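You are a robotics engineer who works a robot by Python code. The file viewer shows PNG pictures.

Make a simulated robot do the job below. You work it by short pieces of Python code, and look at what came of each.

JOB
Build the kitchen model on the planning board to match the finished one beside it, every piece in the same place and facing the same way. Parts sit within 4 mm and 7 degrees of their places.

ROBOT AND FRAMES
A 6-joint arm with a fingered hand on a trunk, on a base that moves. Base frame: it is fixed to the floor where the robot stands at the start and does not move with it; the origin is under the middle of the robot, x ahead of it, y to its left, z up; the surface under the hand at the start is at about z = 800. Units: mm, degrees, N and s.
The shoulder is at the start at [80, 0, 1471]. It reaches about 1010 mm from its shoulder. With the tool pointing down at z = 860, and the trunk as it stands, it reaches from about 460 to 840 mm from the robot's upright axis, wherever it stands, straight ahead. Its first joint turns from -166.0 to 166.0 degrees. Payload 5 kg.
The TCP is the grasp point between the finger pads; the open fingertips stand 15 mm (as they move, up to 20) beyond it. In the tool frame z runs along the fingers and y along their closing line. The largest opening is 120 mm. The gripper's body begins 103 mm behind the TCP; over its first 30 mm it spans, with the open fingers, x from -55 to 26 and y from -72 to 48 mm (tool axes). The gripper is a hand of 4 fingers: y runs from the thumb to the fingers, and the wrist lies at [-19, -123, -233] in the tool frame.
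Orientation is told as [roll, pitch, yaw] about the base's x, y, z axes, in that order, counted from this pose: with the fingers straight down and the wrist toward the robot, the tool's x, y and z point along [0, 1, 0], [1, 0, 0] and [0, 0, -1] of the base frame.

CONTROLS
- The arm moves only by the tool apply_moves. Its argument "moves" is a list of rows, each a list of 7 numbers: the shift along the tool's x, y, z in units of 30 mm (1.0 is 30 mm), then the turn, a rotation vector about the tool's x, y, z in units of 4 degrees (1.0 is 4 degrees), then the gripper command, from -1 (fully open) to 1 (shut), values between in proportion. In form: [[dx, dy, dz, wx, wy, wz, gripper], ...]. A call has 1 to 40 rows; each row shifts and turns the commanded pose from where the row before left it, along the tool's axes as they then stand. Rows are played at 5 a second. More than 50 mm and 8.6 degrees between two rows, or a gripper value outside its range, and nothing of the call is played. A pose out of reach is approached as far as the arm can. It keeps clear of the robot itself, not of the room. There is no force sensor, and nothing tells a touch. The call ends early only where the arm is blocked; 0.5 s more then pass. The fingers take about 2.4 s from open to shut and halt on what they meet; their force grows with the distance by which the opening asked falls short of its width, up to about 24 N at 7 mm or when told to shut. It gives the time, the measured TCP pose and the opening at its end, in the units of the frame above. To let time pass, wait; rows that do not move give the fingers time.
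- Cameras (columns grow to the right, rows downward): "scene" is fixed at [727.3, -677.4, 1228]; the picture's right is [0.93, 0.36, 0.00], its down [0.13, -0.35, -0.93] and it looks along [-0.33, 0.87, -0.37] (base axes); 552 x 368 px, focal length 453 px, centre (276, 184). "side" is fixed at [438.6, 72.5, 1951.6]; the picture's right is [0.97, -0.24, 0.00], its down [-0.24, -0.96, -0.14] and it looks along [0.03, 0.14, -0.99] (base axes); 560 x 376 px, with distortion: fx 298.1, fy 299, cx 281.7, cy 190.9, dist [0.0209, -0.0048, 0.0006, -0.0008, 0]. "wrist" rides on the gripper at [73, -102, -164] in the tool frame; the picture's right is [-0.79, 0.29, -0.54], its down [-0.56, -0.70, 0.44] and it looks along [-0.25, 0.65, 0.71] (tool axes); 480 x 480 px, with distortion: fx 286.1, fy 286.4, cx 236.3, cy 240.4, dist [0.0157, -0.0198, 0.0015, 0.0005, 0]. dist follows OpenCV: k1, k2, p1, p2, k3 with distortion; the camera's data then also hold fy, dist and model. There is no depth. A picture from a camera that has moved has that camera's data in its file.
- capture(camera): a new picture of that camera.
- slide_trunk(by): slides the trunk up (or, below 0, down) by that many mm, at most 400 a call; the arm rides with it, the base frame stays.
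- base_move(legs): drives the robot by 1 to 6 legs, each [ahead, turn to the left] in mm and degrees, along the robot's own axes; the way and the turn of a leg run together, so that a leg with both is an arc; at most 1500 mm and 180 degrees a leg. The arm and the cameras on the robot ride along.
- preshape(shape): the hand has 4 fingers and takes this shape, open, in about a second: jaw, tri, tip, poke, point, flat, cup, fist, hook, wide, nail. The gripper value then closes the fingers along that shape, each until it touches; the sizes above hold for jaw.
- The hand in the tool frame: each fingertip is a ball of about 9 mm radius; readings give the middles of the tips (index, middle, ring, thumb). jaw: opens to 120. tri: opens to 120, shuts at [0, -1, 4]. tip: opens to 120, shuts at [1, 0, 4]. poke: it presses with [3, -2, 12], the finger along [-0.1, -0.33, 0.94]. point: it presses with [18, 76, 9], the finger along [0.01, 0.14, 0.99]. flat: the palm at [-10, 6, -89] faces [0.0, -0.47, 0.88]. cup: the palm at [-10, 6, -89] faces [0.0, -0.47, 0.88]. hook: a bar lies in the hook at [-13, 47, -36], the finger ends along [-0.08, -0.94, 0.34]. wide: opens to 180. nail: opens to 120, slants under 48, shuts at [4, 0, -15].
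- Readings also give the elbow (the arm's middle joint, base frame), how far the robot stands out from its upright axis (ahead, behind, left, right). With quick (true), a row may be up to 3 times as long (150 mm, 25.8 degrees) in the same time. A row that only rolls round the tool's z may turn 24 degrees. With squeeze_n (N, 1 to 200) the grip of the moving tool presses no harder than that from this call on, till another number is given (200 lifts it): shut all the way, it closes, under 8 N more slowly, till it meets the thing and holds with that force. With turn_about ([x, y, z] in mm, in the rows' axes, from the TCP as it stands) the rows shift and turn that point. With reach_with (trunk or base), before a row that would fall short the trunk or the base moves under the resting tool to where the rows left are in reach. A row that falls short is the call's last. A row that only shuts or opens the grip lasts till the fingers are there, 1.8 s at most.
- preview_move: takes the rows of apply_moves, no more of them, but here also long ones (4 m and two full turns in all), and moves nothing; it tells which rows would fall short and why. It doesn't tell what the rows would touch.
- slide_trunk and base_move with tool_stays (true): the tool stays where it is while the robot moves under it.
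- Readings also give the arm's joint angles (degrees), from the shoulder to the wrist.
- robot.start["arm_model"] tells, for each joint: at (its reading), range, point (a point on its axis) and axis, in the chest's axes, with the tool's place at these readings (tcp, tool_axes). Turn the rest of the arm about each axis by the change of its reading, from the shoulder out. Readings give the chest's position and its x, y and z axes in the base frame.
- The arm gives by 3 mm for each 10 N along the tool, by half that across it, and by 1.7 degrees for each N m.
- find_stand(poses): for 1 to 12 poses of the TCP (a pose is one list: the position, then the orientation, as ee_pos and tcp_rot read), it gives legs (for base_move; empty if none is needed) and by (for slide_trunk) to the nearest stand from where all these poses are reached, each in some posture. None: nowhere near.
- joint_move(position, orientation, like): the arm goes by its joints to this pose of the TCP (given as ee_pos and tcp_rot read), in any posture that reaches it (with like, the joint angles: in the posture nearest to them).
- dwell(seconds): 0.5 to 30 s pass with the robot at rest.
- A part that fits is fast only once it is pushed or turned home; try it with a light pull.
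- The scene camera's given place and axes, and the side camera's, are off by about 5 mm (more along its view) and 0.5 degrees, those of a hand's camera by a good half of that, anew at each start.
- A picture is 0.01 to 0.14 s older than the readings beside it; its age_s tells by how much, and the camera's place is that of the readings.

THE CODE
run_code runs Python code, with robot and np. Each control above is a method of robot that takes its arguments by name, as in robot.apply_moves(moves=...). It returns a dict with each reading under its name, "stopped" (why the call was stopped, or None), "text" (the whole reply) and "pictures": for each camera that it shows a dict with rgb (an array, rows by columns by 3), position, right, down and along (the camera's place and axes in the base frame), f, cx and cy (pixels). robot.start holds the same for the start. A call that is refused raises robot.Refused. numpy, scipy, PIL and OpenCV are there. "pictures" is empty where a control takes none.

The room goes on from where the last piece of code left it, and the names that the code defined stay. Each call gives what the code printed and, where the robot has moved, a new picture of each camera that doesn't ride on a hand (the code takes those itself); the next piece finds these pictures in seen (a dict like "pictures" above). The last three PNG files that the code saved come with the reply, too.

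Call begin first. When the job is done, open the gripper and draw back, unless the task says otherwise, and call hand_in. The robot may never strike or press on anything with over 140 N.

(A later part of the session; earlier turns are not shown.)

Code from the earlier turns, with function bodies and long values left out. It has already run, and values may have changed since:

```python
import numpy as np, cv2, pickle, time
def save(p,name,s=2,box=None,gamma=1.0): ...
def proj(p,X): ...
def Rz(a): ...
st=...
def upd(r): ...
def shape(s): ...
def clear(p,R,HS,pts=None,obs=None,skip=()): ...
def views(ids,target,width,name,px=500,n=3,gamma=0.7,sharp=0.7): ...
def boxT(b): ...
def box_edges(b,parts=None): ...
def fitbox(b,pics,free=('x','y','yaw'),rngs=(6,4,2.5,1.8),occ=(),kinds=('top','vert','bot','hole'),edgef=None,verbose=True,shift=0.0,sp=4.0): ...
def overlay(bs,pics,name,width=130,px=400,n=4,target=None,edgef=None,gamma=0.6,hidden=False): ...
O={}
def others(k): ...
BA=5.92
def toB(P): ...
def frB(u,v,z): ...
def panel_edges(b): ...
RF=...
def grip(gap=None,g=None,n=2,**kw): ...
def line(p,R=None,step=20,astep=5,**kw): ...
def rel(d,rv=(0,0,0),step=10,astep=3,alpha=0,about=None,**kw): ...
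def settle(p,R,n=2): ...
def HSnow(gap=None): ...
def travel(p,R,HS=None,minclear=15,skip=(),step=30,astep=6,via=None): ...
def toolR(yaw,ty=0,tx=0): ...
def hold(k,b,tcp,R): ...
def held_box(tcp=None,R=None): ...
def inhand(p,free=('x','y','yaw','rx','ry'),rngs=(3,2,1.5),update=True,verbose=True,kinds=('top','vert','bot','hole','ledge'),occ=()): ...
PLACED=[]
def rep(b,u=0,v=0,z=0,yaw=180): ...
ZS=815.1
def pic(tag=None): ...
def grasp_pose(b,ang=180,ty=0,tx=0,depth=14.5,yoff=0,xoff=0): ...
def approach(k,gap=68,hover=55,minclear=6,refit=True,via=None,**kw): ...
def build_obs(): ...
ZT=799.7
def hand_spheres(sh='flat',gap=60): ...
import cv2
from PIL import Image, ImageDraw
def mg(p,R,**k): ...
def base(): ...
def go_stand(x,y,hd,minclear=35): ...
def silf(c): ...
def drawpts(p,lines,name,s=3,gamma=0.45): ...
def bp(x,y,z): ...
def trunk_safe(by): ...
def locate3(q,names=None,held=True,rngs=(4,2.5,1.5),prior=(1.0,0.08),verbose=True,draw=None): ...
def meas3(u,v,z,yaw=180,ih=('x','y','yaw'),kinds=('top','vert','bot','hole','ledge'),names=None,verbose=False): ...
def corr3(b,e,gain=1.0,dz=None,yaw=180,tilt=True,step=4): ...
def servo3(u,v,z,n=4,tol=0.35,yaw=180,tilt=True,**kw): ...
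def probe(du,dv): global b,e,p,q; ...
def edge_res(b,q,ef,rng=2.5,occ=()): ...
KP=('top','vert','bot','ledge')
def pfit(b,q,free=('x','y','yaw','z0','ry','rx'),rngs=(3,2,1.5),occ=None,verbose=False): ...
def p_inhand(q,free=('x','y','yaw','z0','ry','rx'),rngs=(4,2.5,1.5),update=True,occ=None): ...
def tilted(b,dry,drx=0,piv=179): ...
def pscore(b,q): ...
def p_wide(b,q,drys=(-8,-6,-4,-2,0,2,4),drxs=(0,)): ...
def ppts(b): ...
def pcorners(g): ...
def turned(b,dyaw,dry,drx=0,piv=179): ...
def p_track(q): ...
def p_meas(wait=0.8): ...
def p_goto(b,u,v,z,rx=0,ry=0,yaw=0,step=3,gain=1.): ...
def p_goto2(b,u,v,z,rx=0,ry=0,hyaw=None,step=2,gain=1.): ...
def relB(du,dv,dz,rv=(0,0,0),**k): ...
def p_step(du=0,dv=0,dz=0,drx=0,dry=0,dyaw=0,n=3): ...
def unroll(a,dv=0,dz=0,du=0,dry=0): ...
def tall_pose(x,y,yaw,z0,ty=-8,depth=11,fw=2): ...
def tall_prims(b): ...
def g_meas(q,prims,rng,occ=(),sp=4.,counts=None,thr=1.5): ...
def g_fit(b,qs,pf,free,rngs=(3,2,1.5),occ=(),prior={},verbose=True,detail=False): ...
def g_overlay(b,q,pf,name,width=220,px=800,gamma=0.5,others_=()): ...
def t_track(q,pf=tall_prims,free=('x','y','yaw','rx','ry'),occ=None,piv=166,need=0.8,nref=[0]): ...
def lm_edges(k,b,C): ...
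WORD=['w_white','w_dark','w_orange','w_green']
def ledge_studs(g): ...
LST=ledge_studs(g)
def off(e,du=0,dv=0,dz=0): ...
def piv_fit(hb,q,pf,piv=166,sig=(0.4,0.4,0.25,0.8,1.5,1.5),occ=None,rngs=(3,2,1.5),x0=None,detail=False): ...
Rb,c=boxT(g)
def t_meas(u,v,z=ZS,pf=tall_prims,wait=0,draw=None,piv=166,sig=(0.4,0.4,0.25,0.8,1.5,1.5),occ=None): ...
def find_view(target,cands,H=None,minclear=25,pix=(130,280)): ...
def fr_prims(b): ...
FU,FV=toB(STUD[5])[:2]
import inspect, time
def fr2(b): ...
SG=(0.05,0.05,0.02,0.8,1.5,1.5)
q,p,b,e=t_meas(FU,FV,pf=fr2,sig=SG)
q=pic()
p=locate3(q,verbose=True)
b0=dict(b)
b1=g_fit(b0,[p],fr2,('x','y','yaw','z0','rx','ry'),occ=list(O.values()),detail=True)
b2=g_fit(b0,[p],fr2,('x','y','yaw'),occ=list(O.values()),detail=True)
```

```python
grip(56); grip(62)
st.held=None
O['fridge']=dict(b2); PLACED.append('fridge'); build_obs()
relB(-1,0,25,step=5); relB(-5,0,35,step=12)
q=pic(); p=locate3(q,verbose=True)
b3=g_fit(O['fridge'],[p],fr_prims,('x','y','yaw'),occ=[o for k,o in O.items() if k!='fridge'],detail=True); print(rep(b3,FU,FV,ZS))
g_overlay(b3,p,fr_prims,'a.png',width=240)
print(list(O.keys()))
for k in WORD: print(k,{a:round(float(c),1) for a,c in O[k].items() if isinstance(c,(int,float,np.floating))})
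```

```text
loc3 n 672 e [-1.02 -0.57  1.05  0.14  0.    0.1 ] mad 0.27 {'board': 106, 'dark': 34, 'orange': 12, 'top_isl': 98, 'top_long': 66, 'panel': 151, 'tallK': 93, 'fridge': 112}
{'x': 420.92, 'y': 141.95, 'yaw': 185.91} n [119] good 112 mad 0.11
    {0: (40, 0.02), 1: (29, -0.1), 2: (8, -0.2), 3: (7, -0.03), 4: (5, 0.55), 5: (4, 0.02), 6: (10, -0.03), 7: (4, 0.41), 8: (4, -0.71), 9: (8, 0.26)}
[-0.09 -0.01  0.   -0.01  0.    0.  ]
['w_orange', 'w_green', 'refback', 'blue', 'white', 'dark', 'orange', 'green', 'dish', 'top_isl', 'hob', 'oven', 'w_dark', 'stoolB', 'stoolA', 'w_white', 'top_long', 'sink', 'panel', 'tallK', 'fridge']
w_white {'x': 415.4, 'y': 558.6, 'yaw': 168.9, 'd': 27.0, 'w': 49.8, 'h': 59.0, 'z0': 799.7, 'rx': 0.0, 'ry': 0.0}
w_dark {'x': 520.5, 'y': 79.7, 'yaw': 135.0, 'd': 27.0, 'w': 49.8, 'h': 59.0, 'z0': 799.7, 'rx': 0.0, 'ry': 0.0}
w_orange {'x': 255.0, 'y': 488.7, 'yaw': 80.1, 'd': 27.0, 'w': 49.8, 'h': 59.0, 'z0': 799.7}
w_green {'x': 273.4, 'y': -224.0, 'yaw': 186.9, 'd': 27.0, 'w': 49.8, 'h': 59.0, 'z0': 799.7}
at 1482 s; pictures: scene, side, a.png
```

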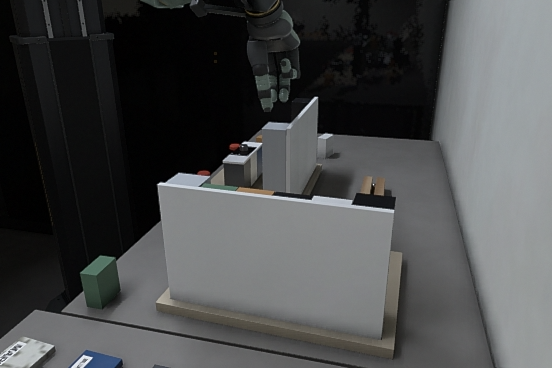

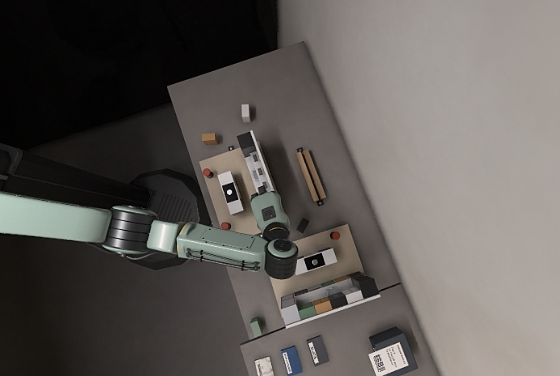

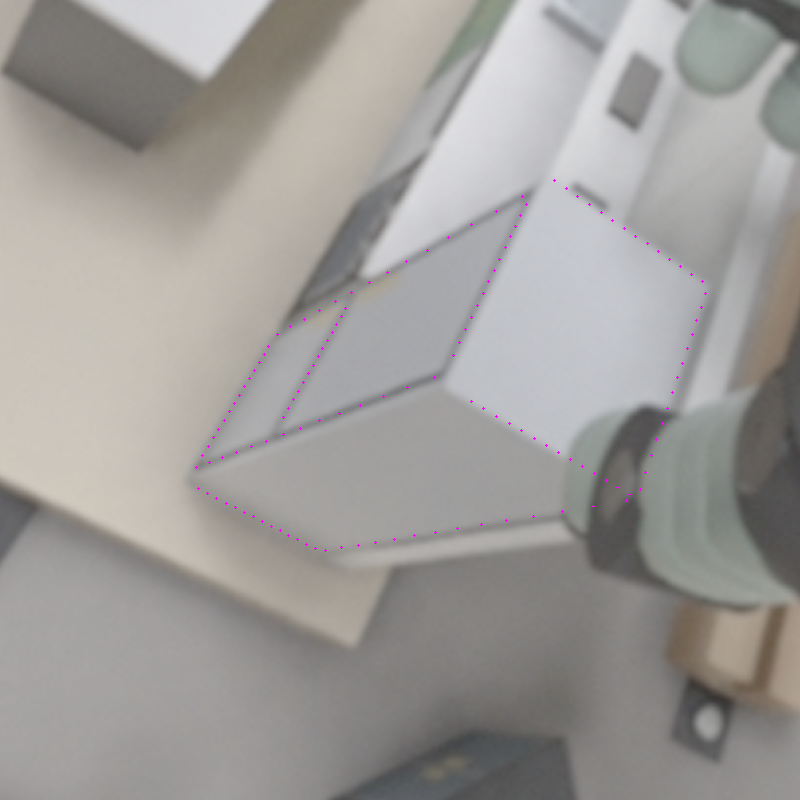

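```python
O['fridge']=dict(b3); build_obs()
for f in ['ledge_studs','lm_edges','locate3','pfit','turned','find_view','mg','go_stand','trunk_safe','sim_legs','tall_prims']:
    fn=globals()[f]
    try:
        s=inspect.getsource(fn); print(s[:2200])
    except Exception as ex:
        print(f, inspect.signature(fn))
print(LST); print({k:v for k,v in O['panel'].items()}); print({k:(np.round(v,1) if not isinstance(v,dict) else {a:round(float(c),1) for a,c in v.items()}) for k,v in RF.items()} if isinstance(RF,dict) else RF)
```

```text
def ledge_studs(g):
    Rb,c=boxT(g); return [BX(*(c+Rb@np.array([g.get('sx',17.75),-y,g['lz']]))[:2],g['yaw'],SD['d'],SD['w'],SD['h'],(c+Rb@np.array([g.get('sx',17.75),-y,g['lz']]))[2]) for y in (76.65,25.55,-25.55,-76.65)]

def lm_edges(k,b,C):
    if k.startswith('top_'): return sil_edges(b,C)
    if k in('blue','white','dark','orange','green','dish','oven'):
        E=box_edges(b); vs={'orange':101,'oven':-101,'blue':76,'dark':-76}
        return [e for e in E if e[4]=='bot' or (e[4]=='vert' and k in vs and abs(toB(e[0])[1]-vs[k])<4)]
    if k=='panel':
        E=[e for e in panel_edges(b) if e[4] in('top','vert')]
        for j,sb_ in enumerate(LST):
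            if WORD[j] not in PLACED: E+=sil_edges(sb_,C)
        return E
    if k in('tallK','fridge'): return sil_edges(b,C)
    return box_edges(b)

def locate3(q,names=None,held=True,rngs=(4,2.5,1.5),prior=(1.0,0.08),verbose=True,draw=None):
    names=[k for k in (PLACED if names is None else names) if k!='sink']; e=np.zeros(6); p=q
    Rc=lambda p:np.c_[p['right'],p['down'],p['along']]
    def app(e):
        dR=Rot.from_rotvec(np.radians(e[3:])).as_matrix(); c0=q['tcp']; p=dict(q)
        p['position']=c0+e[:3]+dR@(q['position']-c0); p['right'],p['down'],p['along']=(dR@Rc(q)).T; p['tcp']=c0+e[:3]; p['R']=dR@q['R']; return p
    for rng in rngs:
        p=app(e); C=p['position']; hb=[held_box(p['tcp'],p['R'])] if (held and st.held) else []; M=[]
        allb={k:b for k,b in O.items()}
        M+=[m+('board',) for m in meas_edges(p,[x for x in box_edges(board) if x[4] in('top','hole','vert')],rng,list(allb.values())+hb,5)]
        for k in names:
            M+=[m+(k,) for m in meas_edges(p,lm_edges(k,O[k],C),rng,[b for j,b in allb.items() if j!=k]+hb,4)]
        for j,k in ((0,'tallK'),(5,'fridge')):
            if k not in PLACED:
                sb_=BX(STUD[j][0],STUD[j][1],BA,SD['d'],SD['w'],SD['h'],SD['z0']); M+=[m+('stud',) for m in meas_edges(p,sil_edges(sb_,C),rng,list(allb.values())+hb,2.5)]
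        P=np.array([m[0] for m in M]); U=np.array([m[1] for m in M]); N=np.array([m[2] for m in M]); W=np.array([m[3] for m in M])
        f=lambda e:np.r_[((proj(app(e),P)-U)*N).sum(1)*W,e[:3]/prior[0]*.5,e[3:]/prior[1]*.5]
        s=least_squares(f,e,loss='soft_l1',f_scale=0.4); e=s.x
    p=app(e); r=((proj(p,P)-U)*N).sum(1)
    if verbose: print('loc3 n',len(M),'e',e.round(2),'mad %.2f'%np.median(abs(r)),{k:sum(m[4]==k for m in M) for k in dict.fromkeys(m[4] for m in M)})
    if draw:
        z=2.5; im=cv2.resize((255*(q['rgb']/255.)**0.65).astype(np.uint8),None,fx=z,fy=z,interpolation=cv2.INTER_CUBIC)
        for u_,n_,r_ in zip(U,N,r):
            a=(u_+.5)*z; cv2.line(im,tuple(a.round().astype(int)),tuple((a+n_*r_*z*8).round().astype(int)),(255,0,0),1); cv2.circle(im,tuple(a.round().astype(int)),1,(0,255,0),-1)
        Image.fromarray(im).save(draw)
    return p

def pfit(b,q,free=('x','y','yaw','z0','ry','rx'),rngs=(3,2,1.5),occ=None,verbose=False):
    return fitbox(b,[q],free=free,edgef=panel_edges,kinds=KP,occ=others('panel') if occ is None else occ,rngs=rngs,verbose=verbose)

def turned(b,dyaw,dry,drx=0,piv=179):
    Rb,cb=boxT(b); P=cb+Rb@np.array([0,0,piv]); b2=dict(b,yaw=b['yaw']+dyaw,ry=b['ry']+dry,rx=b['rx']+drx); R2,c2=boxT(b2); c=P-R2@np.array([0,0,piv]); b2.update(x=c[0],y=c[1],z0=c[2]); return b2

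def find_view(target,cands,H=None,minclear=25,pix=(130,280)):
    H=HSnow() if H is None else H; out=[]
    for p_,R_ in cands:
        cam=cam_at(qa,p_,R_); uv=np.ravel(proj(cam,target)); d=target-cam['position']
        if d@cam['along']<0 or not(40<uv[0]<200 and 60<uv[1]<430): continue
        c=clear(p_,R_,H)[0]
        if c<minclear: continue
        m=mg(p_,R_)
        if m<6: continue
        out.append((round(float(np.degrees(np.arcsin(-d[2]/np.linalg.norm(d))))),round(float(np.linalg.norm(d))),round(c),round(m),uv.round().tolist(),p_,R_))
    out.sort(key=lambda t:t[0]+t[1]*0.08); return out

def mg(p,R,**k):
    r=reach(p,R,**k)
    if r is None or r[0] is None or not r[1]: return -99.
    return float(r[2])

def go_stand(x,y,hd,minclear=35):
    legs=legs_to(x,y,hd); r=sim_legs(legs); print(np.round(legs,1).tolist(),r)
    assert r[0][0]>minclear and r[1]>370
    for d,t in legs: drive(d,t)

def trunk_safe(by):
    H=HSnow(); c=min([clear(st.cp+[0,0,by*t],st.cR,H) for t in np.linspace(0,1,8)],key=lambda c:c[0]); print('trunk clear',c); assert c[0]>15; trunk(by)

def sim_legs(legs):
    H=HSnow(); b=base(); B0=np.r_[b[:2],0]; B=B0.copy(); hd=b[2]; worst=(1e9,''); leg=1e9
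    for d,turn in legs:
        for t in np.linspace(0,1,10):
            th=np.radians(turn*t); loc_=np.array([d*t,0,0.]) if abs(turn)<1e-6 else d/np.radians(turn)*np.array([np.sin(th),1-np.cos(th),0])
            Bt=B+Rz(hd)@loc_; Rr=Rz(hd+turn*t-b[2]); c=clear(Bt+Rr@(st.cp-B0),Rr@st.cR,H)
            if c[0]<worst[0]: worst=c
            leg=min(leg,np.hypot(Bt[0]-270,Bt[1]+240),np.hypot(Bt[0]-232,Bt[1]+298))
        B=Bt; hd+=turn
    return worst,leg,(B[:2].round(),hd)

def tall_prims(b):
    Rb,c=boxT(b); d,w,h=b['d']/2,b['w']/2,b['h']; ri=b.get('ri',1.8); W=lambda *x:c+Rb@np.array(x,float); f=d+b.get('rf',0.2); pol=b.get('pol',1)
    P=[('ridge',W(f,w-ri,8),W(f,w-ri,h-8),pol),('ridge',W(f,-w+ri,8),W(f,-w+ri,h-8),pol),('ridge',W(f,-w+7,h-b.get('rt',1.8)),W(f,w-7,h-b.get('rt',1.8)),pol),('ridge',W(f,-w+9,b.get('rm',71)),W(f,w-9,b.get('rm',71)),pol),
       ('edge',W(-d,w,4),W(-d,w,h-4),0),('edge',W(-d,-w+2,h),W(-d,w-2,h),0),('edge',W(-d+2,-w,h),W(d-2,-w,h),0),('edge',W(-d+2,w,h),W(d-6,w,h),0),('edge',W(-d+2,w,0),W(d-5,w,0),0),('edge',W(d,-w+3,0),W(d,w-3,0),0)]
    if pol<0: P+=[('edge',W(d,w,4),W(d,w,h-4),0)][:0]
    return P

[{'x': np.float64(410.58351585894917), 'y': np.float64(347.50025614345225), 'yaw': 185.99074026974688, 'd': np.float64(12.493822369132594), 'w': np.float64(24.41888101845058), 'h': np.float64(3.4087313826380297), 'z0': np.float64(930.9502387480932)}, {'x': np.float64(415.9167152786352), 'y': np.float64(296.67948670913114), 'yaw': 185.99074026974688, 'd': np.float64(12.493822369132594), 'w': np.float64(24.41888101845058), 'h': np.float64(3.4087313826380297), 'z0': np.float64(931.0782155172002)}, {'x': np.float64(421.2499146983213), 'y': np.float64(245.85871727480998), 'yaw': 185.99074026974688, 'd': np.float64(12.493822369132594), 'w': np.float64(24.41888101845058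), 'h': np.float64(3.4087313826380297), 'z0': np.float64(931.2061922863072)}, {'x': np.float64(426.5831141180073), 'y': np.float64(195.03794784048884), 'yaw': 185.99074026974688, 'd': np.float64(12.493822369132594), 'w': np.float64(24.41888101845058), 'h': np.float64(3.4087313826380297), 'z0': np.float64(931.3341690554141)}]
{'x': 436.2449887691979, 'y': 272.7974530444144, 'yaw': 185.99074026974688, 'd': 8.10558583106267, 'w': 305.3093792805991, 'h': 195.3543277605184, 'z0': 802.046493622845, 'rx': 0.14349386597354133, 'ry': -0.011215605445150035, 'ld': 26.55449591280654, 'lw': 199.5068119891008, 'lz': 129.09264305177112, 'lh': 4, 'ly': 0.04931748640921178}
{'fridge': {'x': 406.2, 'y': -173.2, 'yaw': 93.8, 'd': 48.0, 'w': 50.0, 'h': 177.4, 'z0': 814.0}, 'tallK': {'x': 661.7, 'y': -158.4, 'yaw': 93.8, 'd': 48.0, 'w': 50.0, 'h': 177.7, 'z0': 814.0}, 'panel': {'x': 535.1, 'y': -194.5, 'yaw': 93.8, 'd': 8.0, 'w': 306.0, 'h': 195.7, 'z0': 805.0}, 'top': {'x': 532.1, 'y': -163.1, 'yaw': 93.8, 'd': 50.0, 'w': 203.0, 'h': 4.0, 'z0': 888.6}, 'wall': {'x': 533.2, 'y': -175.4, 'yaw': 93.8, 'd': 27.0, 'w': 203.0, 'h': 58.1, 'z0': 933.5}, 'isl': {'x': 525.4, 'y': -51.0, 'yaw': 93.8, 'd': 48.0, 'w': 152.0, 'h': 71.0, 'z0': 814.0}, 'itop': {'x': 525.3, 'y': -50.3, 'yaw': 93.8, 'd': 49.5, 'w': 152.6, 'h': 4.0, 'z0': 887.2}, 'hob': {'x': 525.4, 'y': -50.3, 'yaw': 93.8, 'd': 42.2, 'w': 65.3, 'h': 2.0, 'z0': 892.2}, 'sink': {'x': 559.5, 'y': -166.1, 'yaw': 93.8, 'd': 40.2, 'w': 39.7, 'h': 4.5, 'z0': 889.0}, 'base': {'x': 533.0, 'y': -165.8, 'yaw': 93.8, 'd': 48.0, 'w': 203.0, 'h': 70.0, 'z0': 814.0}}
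at 1482 s; pictures: none, as the robot has not moved
```

```python
print(base(), toB(st.cp))
shape('tip'); 
cands=[]
for (u,v,z,yw,ty) in [(25,-90,1045,96,-6),(25,-20,1045,96,-6),(25,50,1045,96,-6),(25,110,1045,96,-6),(10,-60,1050,60,0),(10,40,1050,60,0),(10,120,1050,60,0)]:
    P_=frB(u,v,z); R_=toolR(yw,ty,0); print((u,v,z,yw),mg(P_,R_),clear(P_,R_,HSnow()))
```

```text
[-232.6  326.5  -31.8] [  -6.17 -126.9  1047.19]
(25, -90, 1045, 96) 9.582710066310156 (np.float64(33.62413828511748), 'panel')
(25, -20, 1045, 96) 9.166073997074335 (np.float64(33.62413828511748), 'panel')
(25, 50, 1045, 96) 10.612799026321824 (np.float64(33.62413828511748), 'panel')
(25, 110, 1045, 96) 12.835409681837376 (np.float64(33.62413828511748), 'panel')
(10, -60, 1050, 60) 17.35208216669487 (np.float64(41.07503424814791), 'panel')
(10, 40, 1050, 60) 19.84049387316317 (np.float64(41.11332496973815), 'panel')
(10, 120, 1050, 60) 23.016295180393996 (np.float64(44.783902279163385), 'panel')
at 1483 s; pictures: scene, side
```

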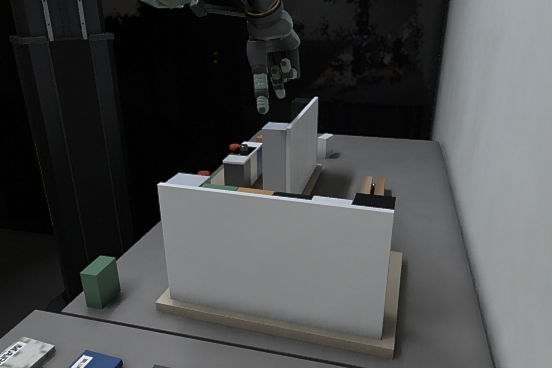

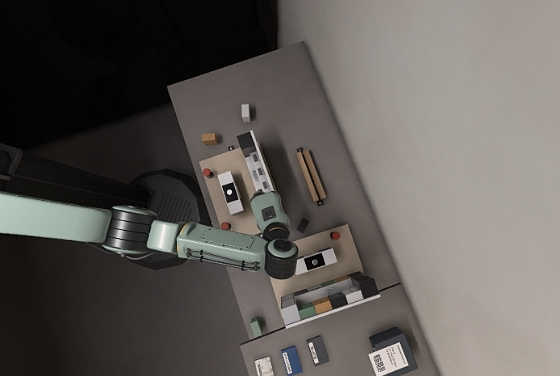

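```python
LV=[]
for (u,v,z,yw,ty) in [(35,-50,1040,96,-6),(35,30,1040,96,-6),(35,110,1040,96,-6),(35,170,1040,96,-6),(20,120,1045,55,0),(20,20,1045,55,0)]:
    P_=frB(u,v,z); R_=toolR(yw,ty,0)
    if mg(P_,R_)<4: print('skip',u,v); continue
    travel(P_,R_,minclear=18); LV.append(pic())
ims=[np.array(Image.fromarray((255*(q['rgb']/255.)**0.7).astype(np.uint8)).resize((640,640),Image.BICUBIC)) for q in LV]
while len(ims)<6: ims.append(ims[0]*0)
Image.fromarray(np.vstack([np.hstack(ims[:3]),np.hstack(ims[3:])])).save('a.png')
```

```text
at 1494 s; pictures: scene, side, a.png
```

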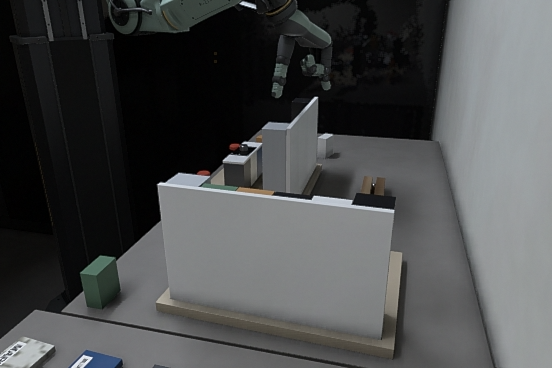

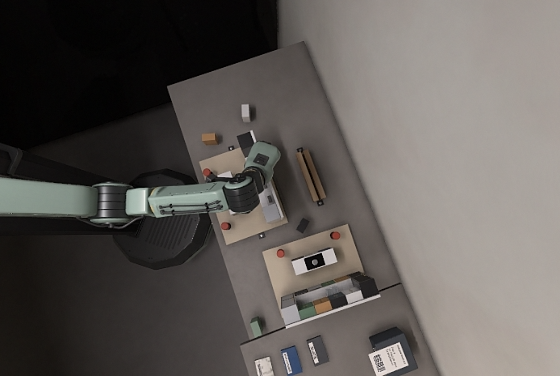

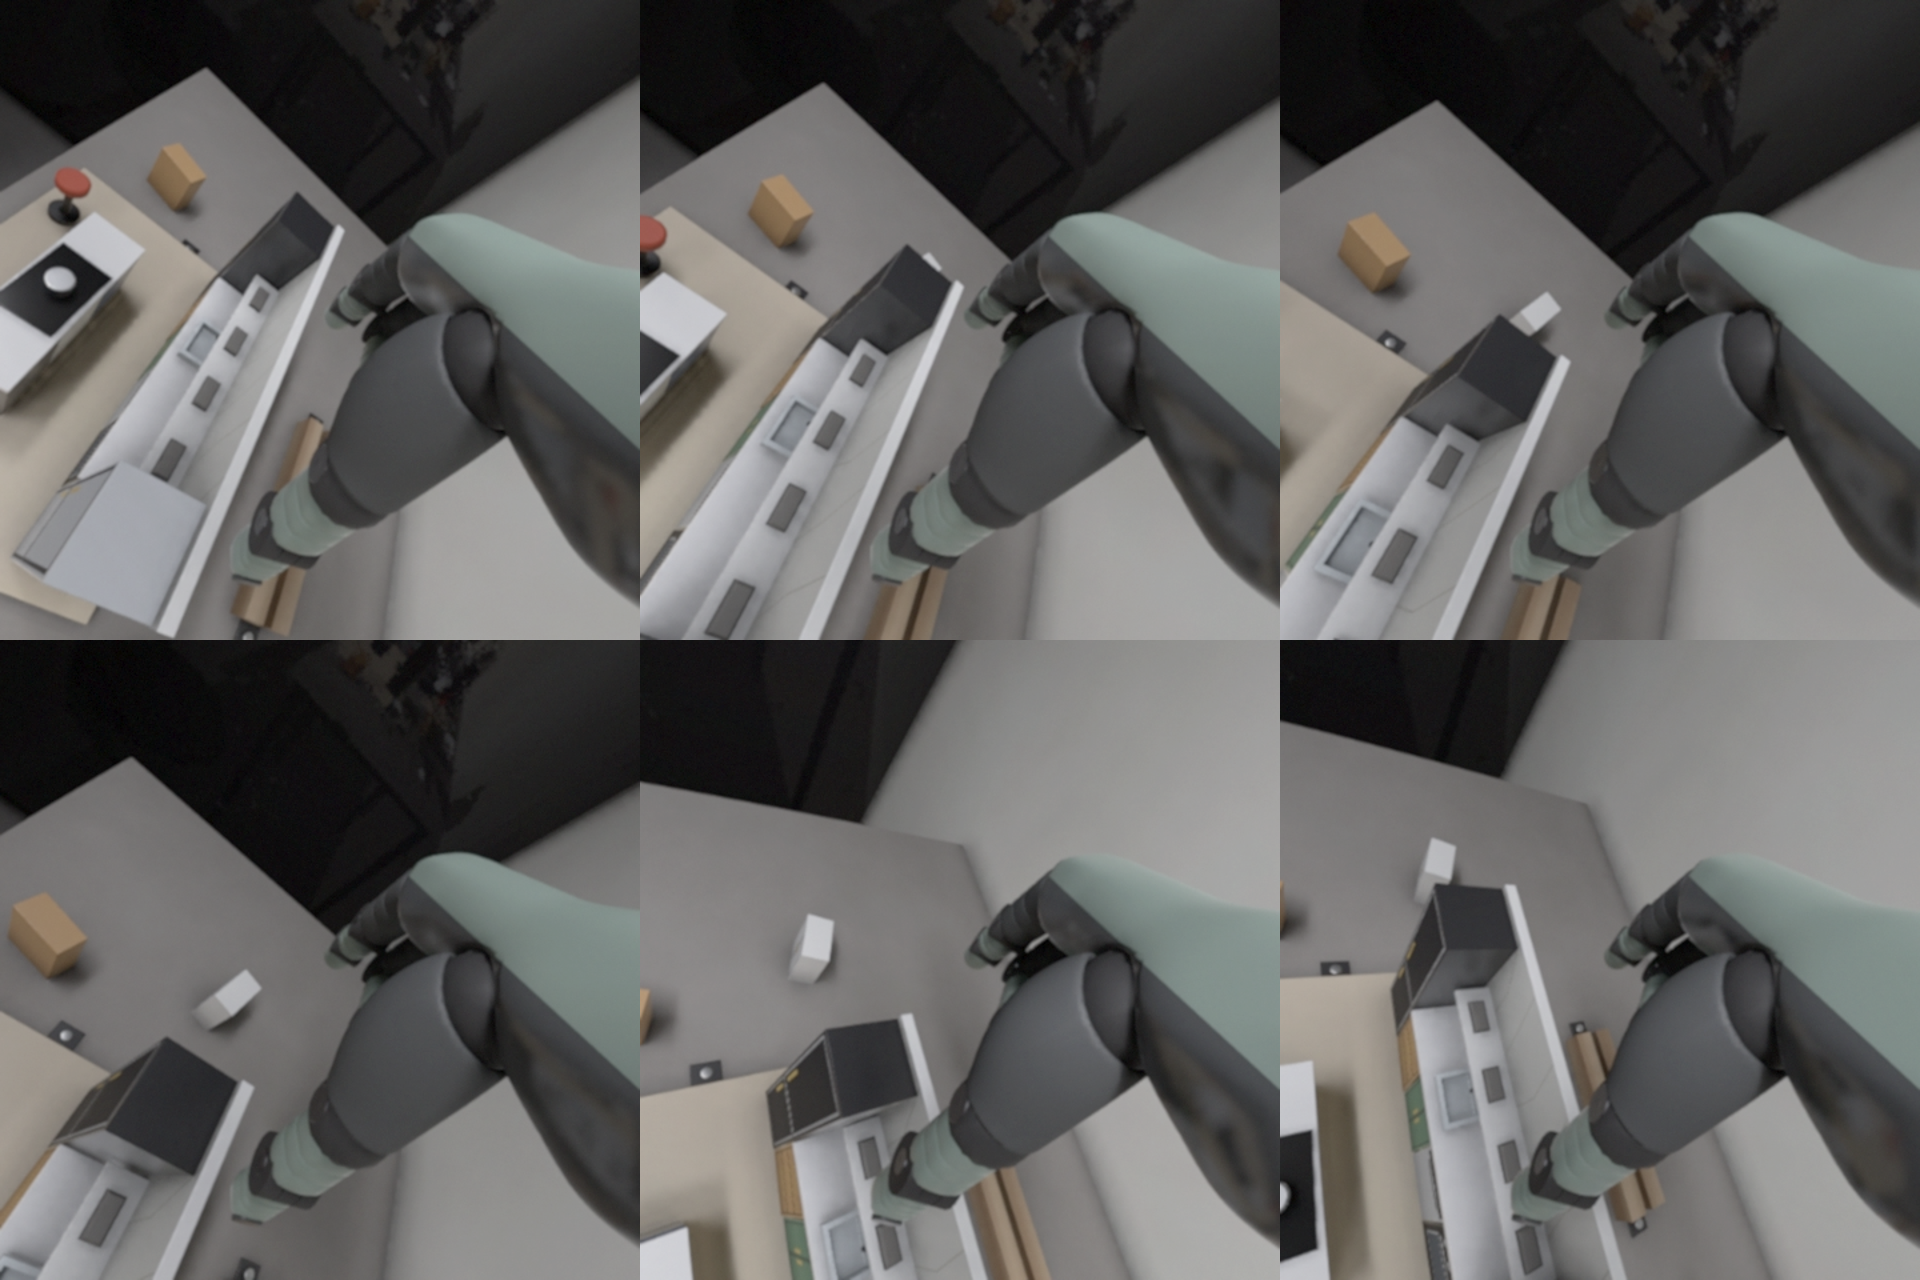

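```python
nm=[k for k in PLACED if k!='panel']
LP=[locate3(q,names=nm) for q in LV]
for it in range(2):
    g=fitbox(O['panel'],LP,free=('x','y','yaw','z0','ry','rx'),edgef=panel_edges,kinds=KP,occ=others('panel'),rngs=(3,2,1.5),verbose=False)
print('panel',toB(np.array([g['x'],g['y'],g['z0']])).round(2),g['yaw']-BA-180,g['rx'],g['ry'])
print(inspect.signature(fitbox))
for j,s_ in enumerate(LST):
    s_=dict(s_,rx=0,ry=0)
    def ef(b): return [e for e in box_edges(b)]
    try:
        f=fitbox(s_,LP,free=('x','y','z0'),occ=[O['tallK'],O['fridge']],rngs=(2.5,1.5,1.2),verbose=False)
        print(j,toB(np.array([f['x'],f['y'],f['z0']])).round(2),toB(np.array([s_['x'],s_['y'],s_['z0']])).round(2))
    except Exception as ex: print(j,ex)
for k in ('tallK','fridge'): print(k,toB(np.array([O[k]['x'],O[k]['y'],O[k]['z0']])).round(2),O[k]['w'],O[k]['h'])
```

```text
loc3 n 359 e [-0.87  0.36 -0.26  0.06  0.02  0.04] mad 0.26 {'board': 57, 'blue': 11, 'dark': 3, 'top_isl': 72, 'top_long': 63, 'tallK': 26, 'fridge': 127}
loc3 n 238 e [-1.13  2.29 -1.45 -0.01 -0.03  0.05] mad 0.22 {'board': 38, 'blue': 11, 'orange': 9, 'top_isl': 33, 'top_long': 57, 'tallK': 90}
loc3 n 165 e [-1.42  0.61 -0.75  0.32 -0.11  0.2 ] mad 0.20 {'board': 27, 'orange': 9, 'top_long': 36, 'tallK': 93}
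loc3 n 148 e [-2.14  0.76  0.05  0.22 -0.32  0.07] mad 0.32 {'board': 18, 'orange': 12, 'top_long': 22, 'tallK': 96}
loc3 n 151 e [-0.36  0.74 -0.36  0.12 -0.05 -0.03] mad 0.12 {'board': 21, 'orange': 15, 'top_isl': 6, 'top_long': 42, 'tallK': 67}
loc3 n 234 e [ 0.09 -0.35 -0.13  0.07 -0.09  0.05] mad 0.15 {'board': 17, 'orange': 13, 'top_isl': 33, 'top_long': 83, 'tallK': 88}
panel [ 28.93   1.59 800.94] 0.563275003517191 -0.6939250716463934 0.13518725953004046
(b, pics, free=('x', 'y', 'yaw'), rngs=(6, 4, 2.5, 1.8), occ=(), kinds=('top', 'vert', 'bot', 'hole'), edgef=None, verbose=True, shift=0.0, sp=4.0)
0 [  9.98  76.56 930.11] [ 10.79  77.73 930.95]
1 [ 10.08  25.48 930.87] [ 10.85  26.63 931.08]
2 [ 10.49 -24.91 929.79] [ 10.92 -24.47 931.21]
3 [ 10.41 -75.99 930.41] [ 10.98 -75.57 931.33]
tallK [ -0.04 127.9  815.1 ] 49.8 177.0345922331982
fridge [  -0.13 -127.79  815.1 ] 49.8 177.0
at 1494 s; pictures: none, as the robot has not moved
```

```python
def shiftB(b,du=0,dv=0,dz=0):
    d=Rz(BA)@np.array([du,dv,dz]); return dict(b,x=b['x']+d[0],y=b['y']+d[1],z0=b['z0']+d[2])
for j,(u_,v_) in enumerate(zip([10.25,10.35,10.45,10.55],[76.85,25.8,-25.25,-76.3])):
    P_=frB(u_,v_,930.7); LST[j]=dict(LST[j],x=P_[0],y=P_[1],z0=930.7)
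O['panel']=shiftB(O['panel'],-0.2,-0.7,-0.3)
LP=[locate3(q,verbose=False) for q in LV]
for j,s_ in enumerate(LST):
    f=fitbox(dict(s_,rx=0,ry=0),LP,free=('x','y','z0'),occ=[O['tallK'],O['fridge']],rngs=(2.5,1.5,1.2),verbose=False); print(j,toB(np.array([f['x'],f['y'],f['z0']])).round(2))
fo=fitbox(O['w_orange'],LP[:4],free=('x','y','yaw','d','w','h'),occ=others('w_orange'))
fw=fitbox(O['w_white'],LP[2:],free=('x','y','yaw','d','w','h'),occ=others('w_white'))
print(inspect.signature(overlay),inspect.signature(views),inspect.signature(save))
def crop(q,tg,width=120,px=450,gamma=0.6,boxes=()):
    tg=np.array(tg,float); uv=np.ravel(proj(q,tg)); hw=width*q['f']/np.linalg.norm(tg-q['position'])/2; z=px/(2*hw)
    A=np.array([[z,0,px/2-z*uv[0]],[0,z,px/2-z*uv[1]]]); im=(255*(cv2.warpAffine(q['rgb'],A,(px,px),flags=cv2.INTER_CUBIC)/255.)**gamma).astype(np.uint8).copy()
    for b in boxes:
        for e_ in box_edges(b):
            n=max(3,int(np.linalg.norm(e_[1]-e_[0])/4))
            for w in (np.c_[proj(q,e_[0]+(e_[1]-e_[0])*np.linspace(0,1,n)[:,None]),np.ones(n)]@A.T): cv2.circle(im,tuple(w.round().astype(int)),1,(255,0,255),-1)
    return im
cen=lambda b:np.array([b['x'],b['y'],b['z0']+b['h']/2])
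Image.fromarray(np.vstack([np.hstack([crop(q,cen(fo),boxes=[fo]) for q in LP[:4]]),np.hstack([crop(q,cen(fw),boxes=[fw]) for q in LP[2:]])])).save('a.png')
```

```text
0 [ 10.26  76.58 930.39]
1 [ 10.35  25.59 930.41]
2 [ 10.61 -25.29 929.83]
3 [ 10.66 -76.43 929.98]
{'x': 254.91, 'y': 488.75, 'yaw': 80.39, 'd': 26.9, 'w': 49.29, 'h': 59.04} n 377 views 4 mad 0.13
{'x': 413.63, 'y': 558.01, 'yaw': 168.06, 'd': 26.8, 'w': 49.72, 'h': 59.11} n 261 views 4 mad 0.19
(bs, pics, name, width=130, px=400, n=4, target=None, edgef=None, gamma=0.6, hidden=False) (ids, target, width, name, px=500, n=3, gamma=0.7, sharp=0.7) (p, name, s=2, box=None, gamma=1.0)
at 1494 s; pictures: a.png
```

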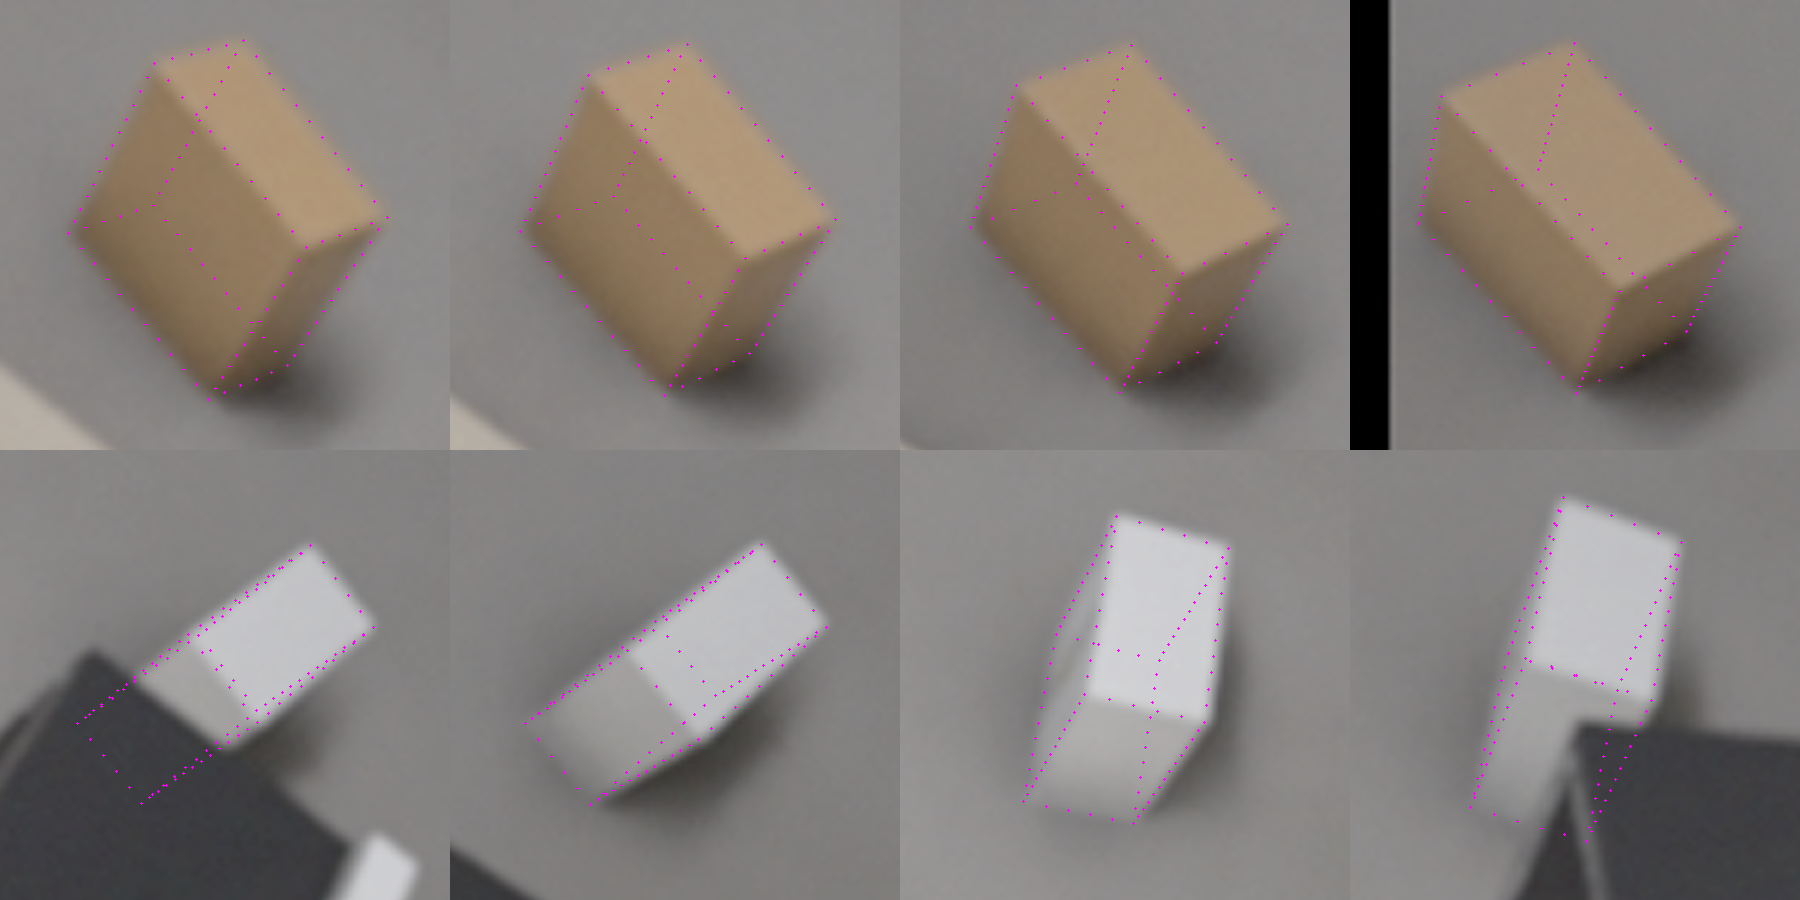

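```python
for k,f in (('w_orange',fo),('w_white',fw)): O[k]=dict(f,d=26.9,w=49.6,h=59.0,rx=0,ry=0)
for k in ('w_dark','w_green'): O[k]=dict(O[k],d=26.9,w=49.6,h=59.0,rx=0,ry=0)
build_obs()
for g_ in (46,50,56,66):
    H=hand_spheres('tip',g_); i=np.argsort(-H[:,2]-H[:,3])[:5]; print(g_,H[i].round(1).tolist())
q=LV[-1]; print([k for k in q.keys()])
WU=[toB(np.array([s['x'],s['y'],s['z0']])) for s in LST]
for k in WORD:
    for ty in (-8,0):
        pg,Rg=grasp_pose(O[k],ang=90,ty=ty,depth=8); print(k,ty,pg.round(1),mg(pg,Rg),mg(pg+[0,0,60],Rg),clear(pg,Rg,hand_spheres('tip',66),skip=(k,)))
for j in range(4):
    for ty in (-8,0):
        R_=toolR(96,ty,0); print(j,ty,[round(mg(frB(10,WU[j][1],z),R_)) for z in (990,1010,1075)],clear(frB(10,WU[j][1],1005),R_,hand_spheres('tip',56)))
```

```text
46 [[0.0, 32.0, 4.5, 9.5], [0.0, -32.0, 4.5, 9.5], [0.0, -33.0, -1.6, 10.0], [0.0, 33.5, -2.0, 9.9], [0.0, -34.0, -7.6, 10.5]]
50 [[0.0, 34.0, 4.5, 9.5], [0.0, -34.0, 4.5, 9.5], [0.0, -34.9, -1.6, 10.0], [0.0, 35.5, -2.0, 9.9], [0.0, -35.9, -7.6, 10.5]]
56 [[0.0, 37.0, 4.5, 9.5], [0.0, -37.0, 4.5, 9.5], [0.0, -37.8, -1.6, 10.0], [0.0, 38.5, -2.0, 9.9], [0.0, -38.6, -7.6, 10.5]]
66 [[0.0, 42.0, 4.5, 9.5], [0.0, -42.0, 4.5, 9.5], [0.0, -42.6, -1.6, 10.0], [0.0, 43.5, -2.0, 9.9], [0.0, -43.2, -7.6, 10.5]]
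['position', 'right', 'down', 'along', 'f', 'cx', 'cy', 'fy', 'dist', 'model', 'age_s', 'rgb', 'tcp', 'R', 'tag', 'shape', 'gap', 'base', 'q', 'tips', 'id']
w_white -8 [413.  558.1 850.7] 27.762144589999558 42.6908980814175 (np.float64(25.663017055688343), 'tallK')
w_white 0 [413.6 558.  850.7] -99.0 34.938638825400695 (np.float64(16.275076741566252), 'panel')
w_dark -8 [520.1  80.1 850.7] -99.0 -99.0 (np.float64(27.01623336315395), 'rboard')
w_dark 0 [520.5  79.7 850.7] -99.0 -99.0 (np.float64(27.01623336315395), 'rboard')
w_orange -8 [255.  489.4 850.7] 15.759411480332593 14.97995296993549 (np.float64(37.10000000000008), 'table')
w_orange 0 [254.9 488.8 850.7] 12.357800930375214 11.619864378079956 (np.float64(37.10000000000008), 'table')
w_green -8 [ 272.8 -224.1  850.7] -99.0 -99.0 (np.float64(37.10000000000008), 'table')
w_green 0 [ 273.4 -224.   850.7] -99.0 -99.0 (np.float64(37.10000000000008), 'table')
0 -8 [18, 15, 8] (np.float64(-1.0907985425353246), 'tallK')
0 0 [15, 13, 5] (np.float64(-1.134592233198262), 'tallK')
1 -8 [16, 13, 6] (np.float64(4.394208164357991), 'panel')
1 0 [14, 11, 3] (np.float64(4.9914455202690355), 'panel')
2 -8 [15, 12, 5] (np.float64(4.4552796658545315), 'panel')
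2 0 [14, 11, 2] (np.float64(5.052723135155281), 'panel')
3 -8 [15, 12, 4] (np.float64(-1.0562063093370853), 'fridge')
3 0 [16, 12, 3] (np.float64(-1.1000000000000227), 'fridge')
at 1494 s; pictures: none, as the robot has not moved
```

```python
def tipsT(q): 
    T=np.array(q['tips'],float); return (T-q['tcp'])@q['R'] if np.abs(T).max()>300 else T
for g_ in (46,50,62):
    grip(g_); q=pic(); print(g_,q['gap'],tipsT(q).round(1).tolist())
pg,Rg=approach('w_orange',gap=66,hover=45,ang=90,ty=-8,depth=-2.5,via=[(frB(-60,170,1060),toolR(30,-4,0))])
print(pg,O['w_orange'])
q=pic(); Image.fromarray(crop(q,cen(O['w_orange']),width=200,px=800,boxes=[O['w_orange']])).save('a.png')
```

```text
46 44.8 [[1.2, 32.2, 4.9], [-11.5, -3.3, -55.2], [-32.7, -7.8, -65.1], [0.3, -33.2, 4.9]]
50 47.7 [[-0.3, 33.9, 5.1], [-11.5, -3.3, -55.2], [-32.7, -7.8, -65.1], [-0.1, -34.8, 3.8]]
62 59.4 [[0.6, 39.9, 4.7], [-11.5, -3.3, -55.2], [-32.7, -7.8, -65.1], [0.2, -41.1, 3.6]]
grasp clear 71.9 tallK marg 15.4
{'x': 254.74, 'y': 489.2, 'yaw': 80.49} n 151 views 1 mad 0.12
 seen-known [-0.17  0.44  0.1 ]
[254.93 489.59 861.16] {'x': np.float64(254.82283177727464), 'y': np.float64(488.9744943964559), 'yaw': np.float64(80.44419775600367), 'd': 26.9, 'w': 49.6, 'h': 59.0, 'z0': 799.7, 'rx': 0, 'ry': 0}
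at 1505 s; pictures: scene, side, pre.png, a.png
```

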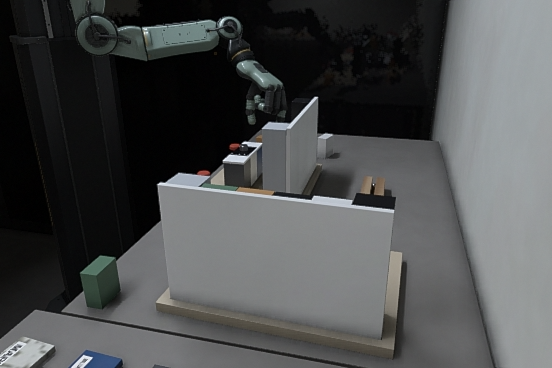

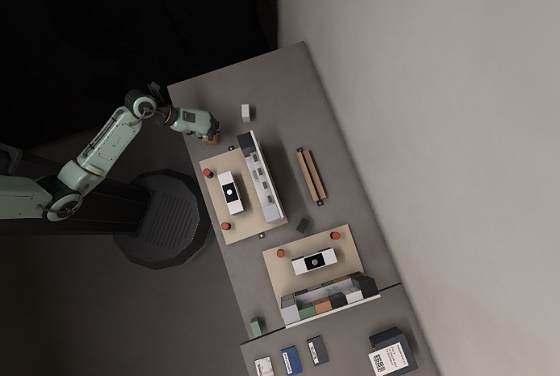

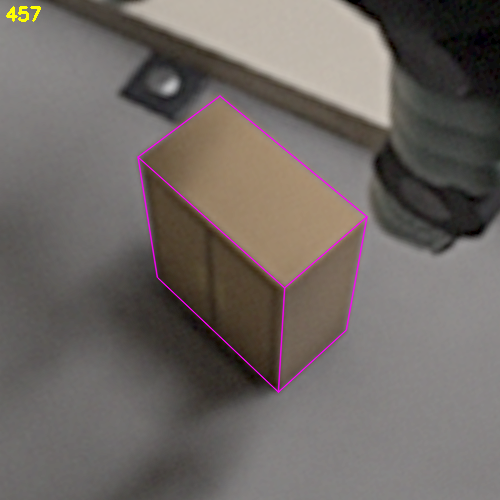

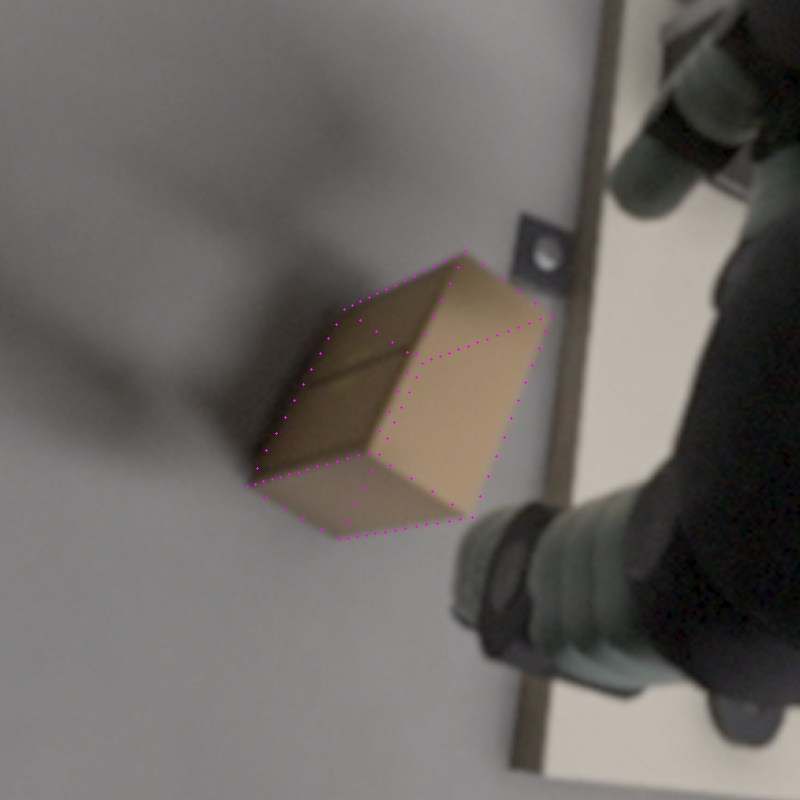

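```python
pg,Rg=grasp_pose(O['w_orange'],ang=90,ty=-8,depth=-1.5)
line(pg+[0,0,12],Rg,step=10); line(pg,Rg,step=4); settle()
q=pic(); f=fitbox(O['w_orange'],[q],free=('x','y','yaw','z0'),occ=others('w_orange'))
Rb,c=boxT(f); print('tips in box frame',((np.array(q['tips'])[[0,3]]-c)@Rb).round(1), q['tcp']-pg)
Image.fromarray(crop(q,cen(f),width=160,px=700,boxes=[f])).save('a.png')
```

```text
Traceback (most recent call last):
  File "code248", line 2, in <module>
    line(pg+[0,0,12],Rg,step=10); line(pg,Rg,step=4); settle()
                                                      ~~~~~~^^
TypeError: settle() missing 2 required positional arguments: 'p' and 'R'
at 1508 s; pictures: scene, side
```

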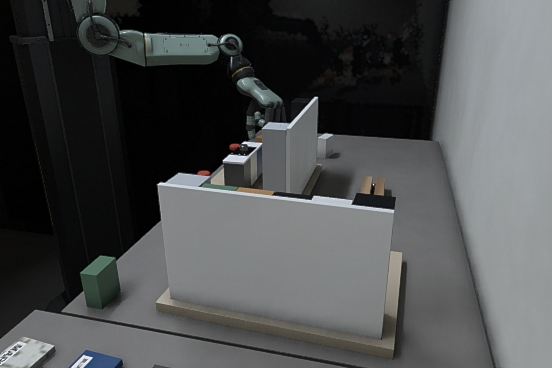

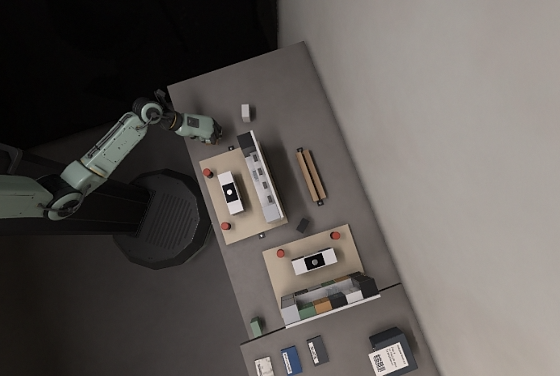

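```python
q=pic(); f=fitbox(O['w_orange'],[q],free=('x','y','yaw','z0'),occ=others('w_orange'))
Rb,c=boxT(f); print('tips in box frame',((np.array(q['tips'])[[0,3]]-c)@Rb).round(1), q['tcp']-pg)
Image.fromarray(crop(q,cen(f),width=160,px=700,boxes=[f])).save('a.png')
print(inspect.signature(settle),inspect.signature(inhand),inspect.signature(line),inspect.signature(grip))
```

```text
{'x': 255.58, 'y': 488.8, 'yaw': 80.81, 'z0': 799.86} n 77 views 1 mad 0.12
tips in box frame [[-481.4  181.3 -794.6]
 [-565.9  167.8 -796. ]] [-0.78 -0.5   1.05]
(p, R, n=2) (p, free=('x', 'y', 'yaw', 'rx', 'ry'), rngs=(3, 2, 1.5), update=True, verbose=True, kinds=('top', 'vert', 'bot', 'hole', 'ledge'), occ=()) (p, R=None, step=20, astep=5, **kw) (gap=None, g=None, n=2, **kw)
at 1508 s; pictures: scene, side, a.png
```

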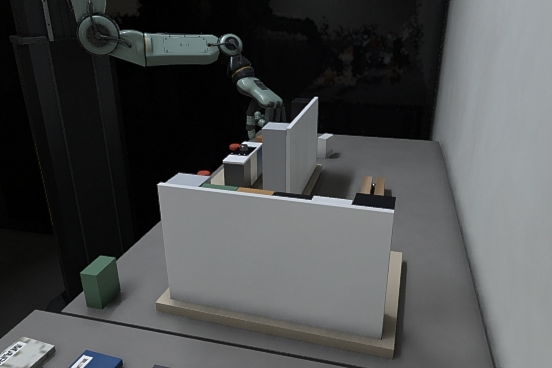

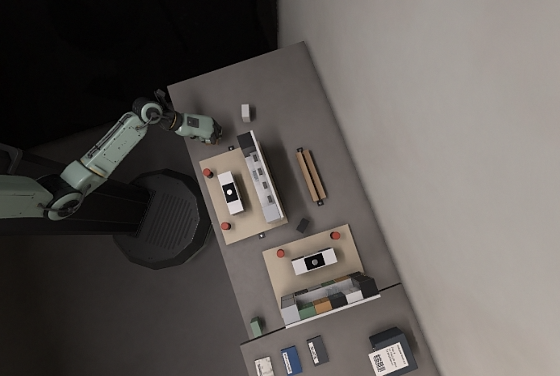

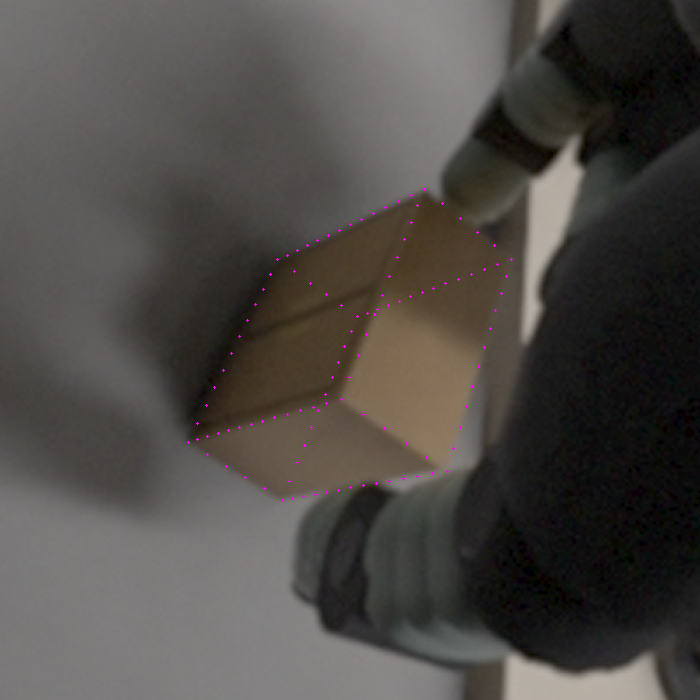

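```python
def tipsIn(q,b):
    Rb,c=boxT(b); T=q['tcp']+np.array(q['tips'],float)[[0,3]]@q['R'].T; X=(T-c)@Rb; X[:,2]-=b['h']; return X.round(1).tolist()
print(tipsIn(q,f))
rel([0,0,-1.0],step=2)
grip(53); q=pic(); f=fitbox(f,[q],free=('x','y','yaw','z0'),occ=others('w_orange')); print(tipsIn(q,f),q['gap'])
grip(45.5,squeeze_n=200,n=4); q=pic(); f=fitbox(dict(f,z0=ZT),[q],free=('x','y','yaw'),occ=others('w_orange')); print(tipsIn(q,f),q['gap'])
hold('w_orange',f,q['tcp'],q['R']); build_obs()
rel([0,0,8],step=3); upd(robot.dwell(seconds=1.0))
q=pic(); inhand(q,free=('x','y','z0','yaw','rx','ry')); b=held_box(q['tcp'],q['R']); print(tipsIn(q,b),q['gap'],b['z0'])
Image.fromarray(crop(q,cen(b),width=160,px=700,boxes=[b])).save('a.png')
```

```text
[[-1.3, -41.0, -3.1], [-0.6, 44.6, -1.2]]
{'x': 253.56, 'y': 490.25, 'yaw': 81.0, 'z0': 799.33} n 64 views 1 mad 0.13
[[-1.2, -35.9, -3.4], [-0.5, 36.2, -2.8]] 53.6
{'x': 253.82, 'y': 490.07, 'yaw': 81.02} n 62 views 1 mad 0.11
[[-1.3, -32.1, -4.3], [-0.8, 31.3, -3.0]] 45.7
inhand d [-1.09 -0.05  0.95 -0.01  0.97  0.5 ]
[[-1.4, -33.3, -4.6], [-1.1, 31.1, -3.8]] 47.0 808.1351238794251
at 1515 s; pictures: scene, side, a.png
```

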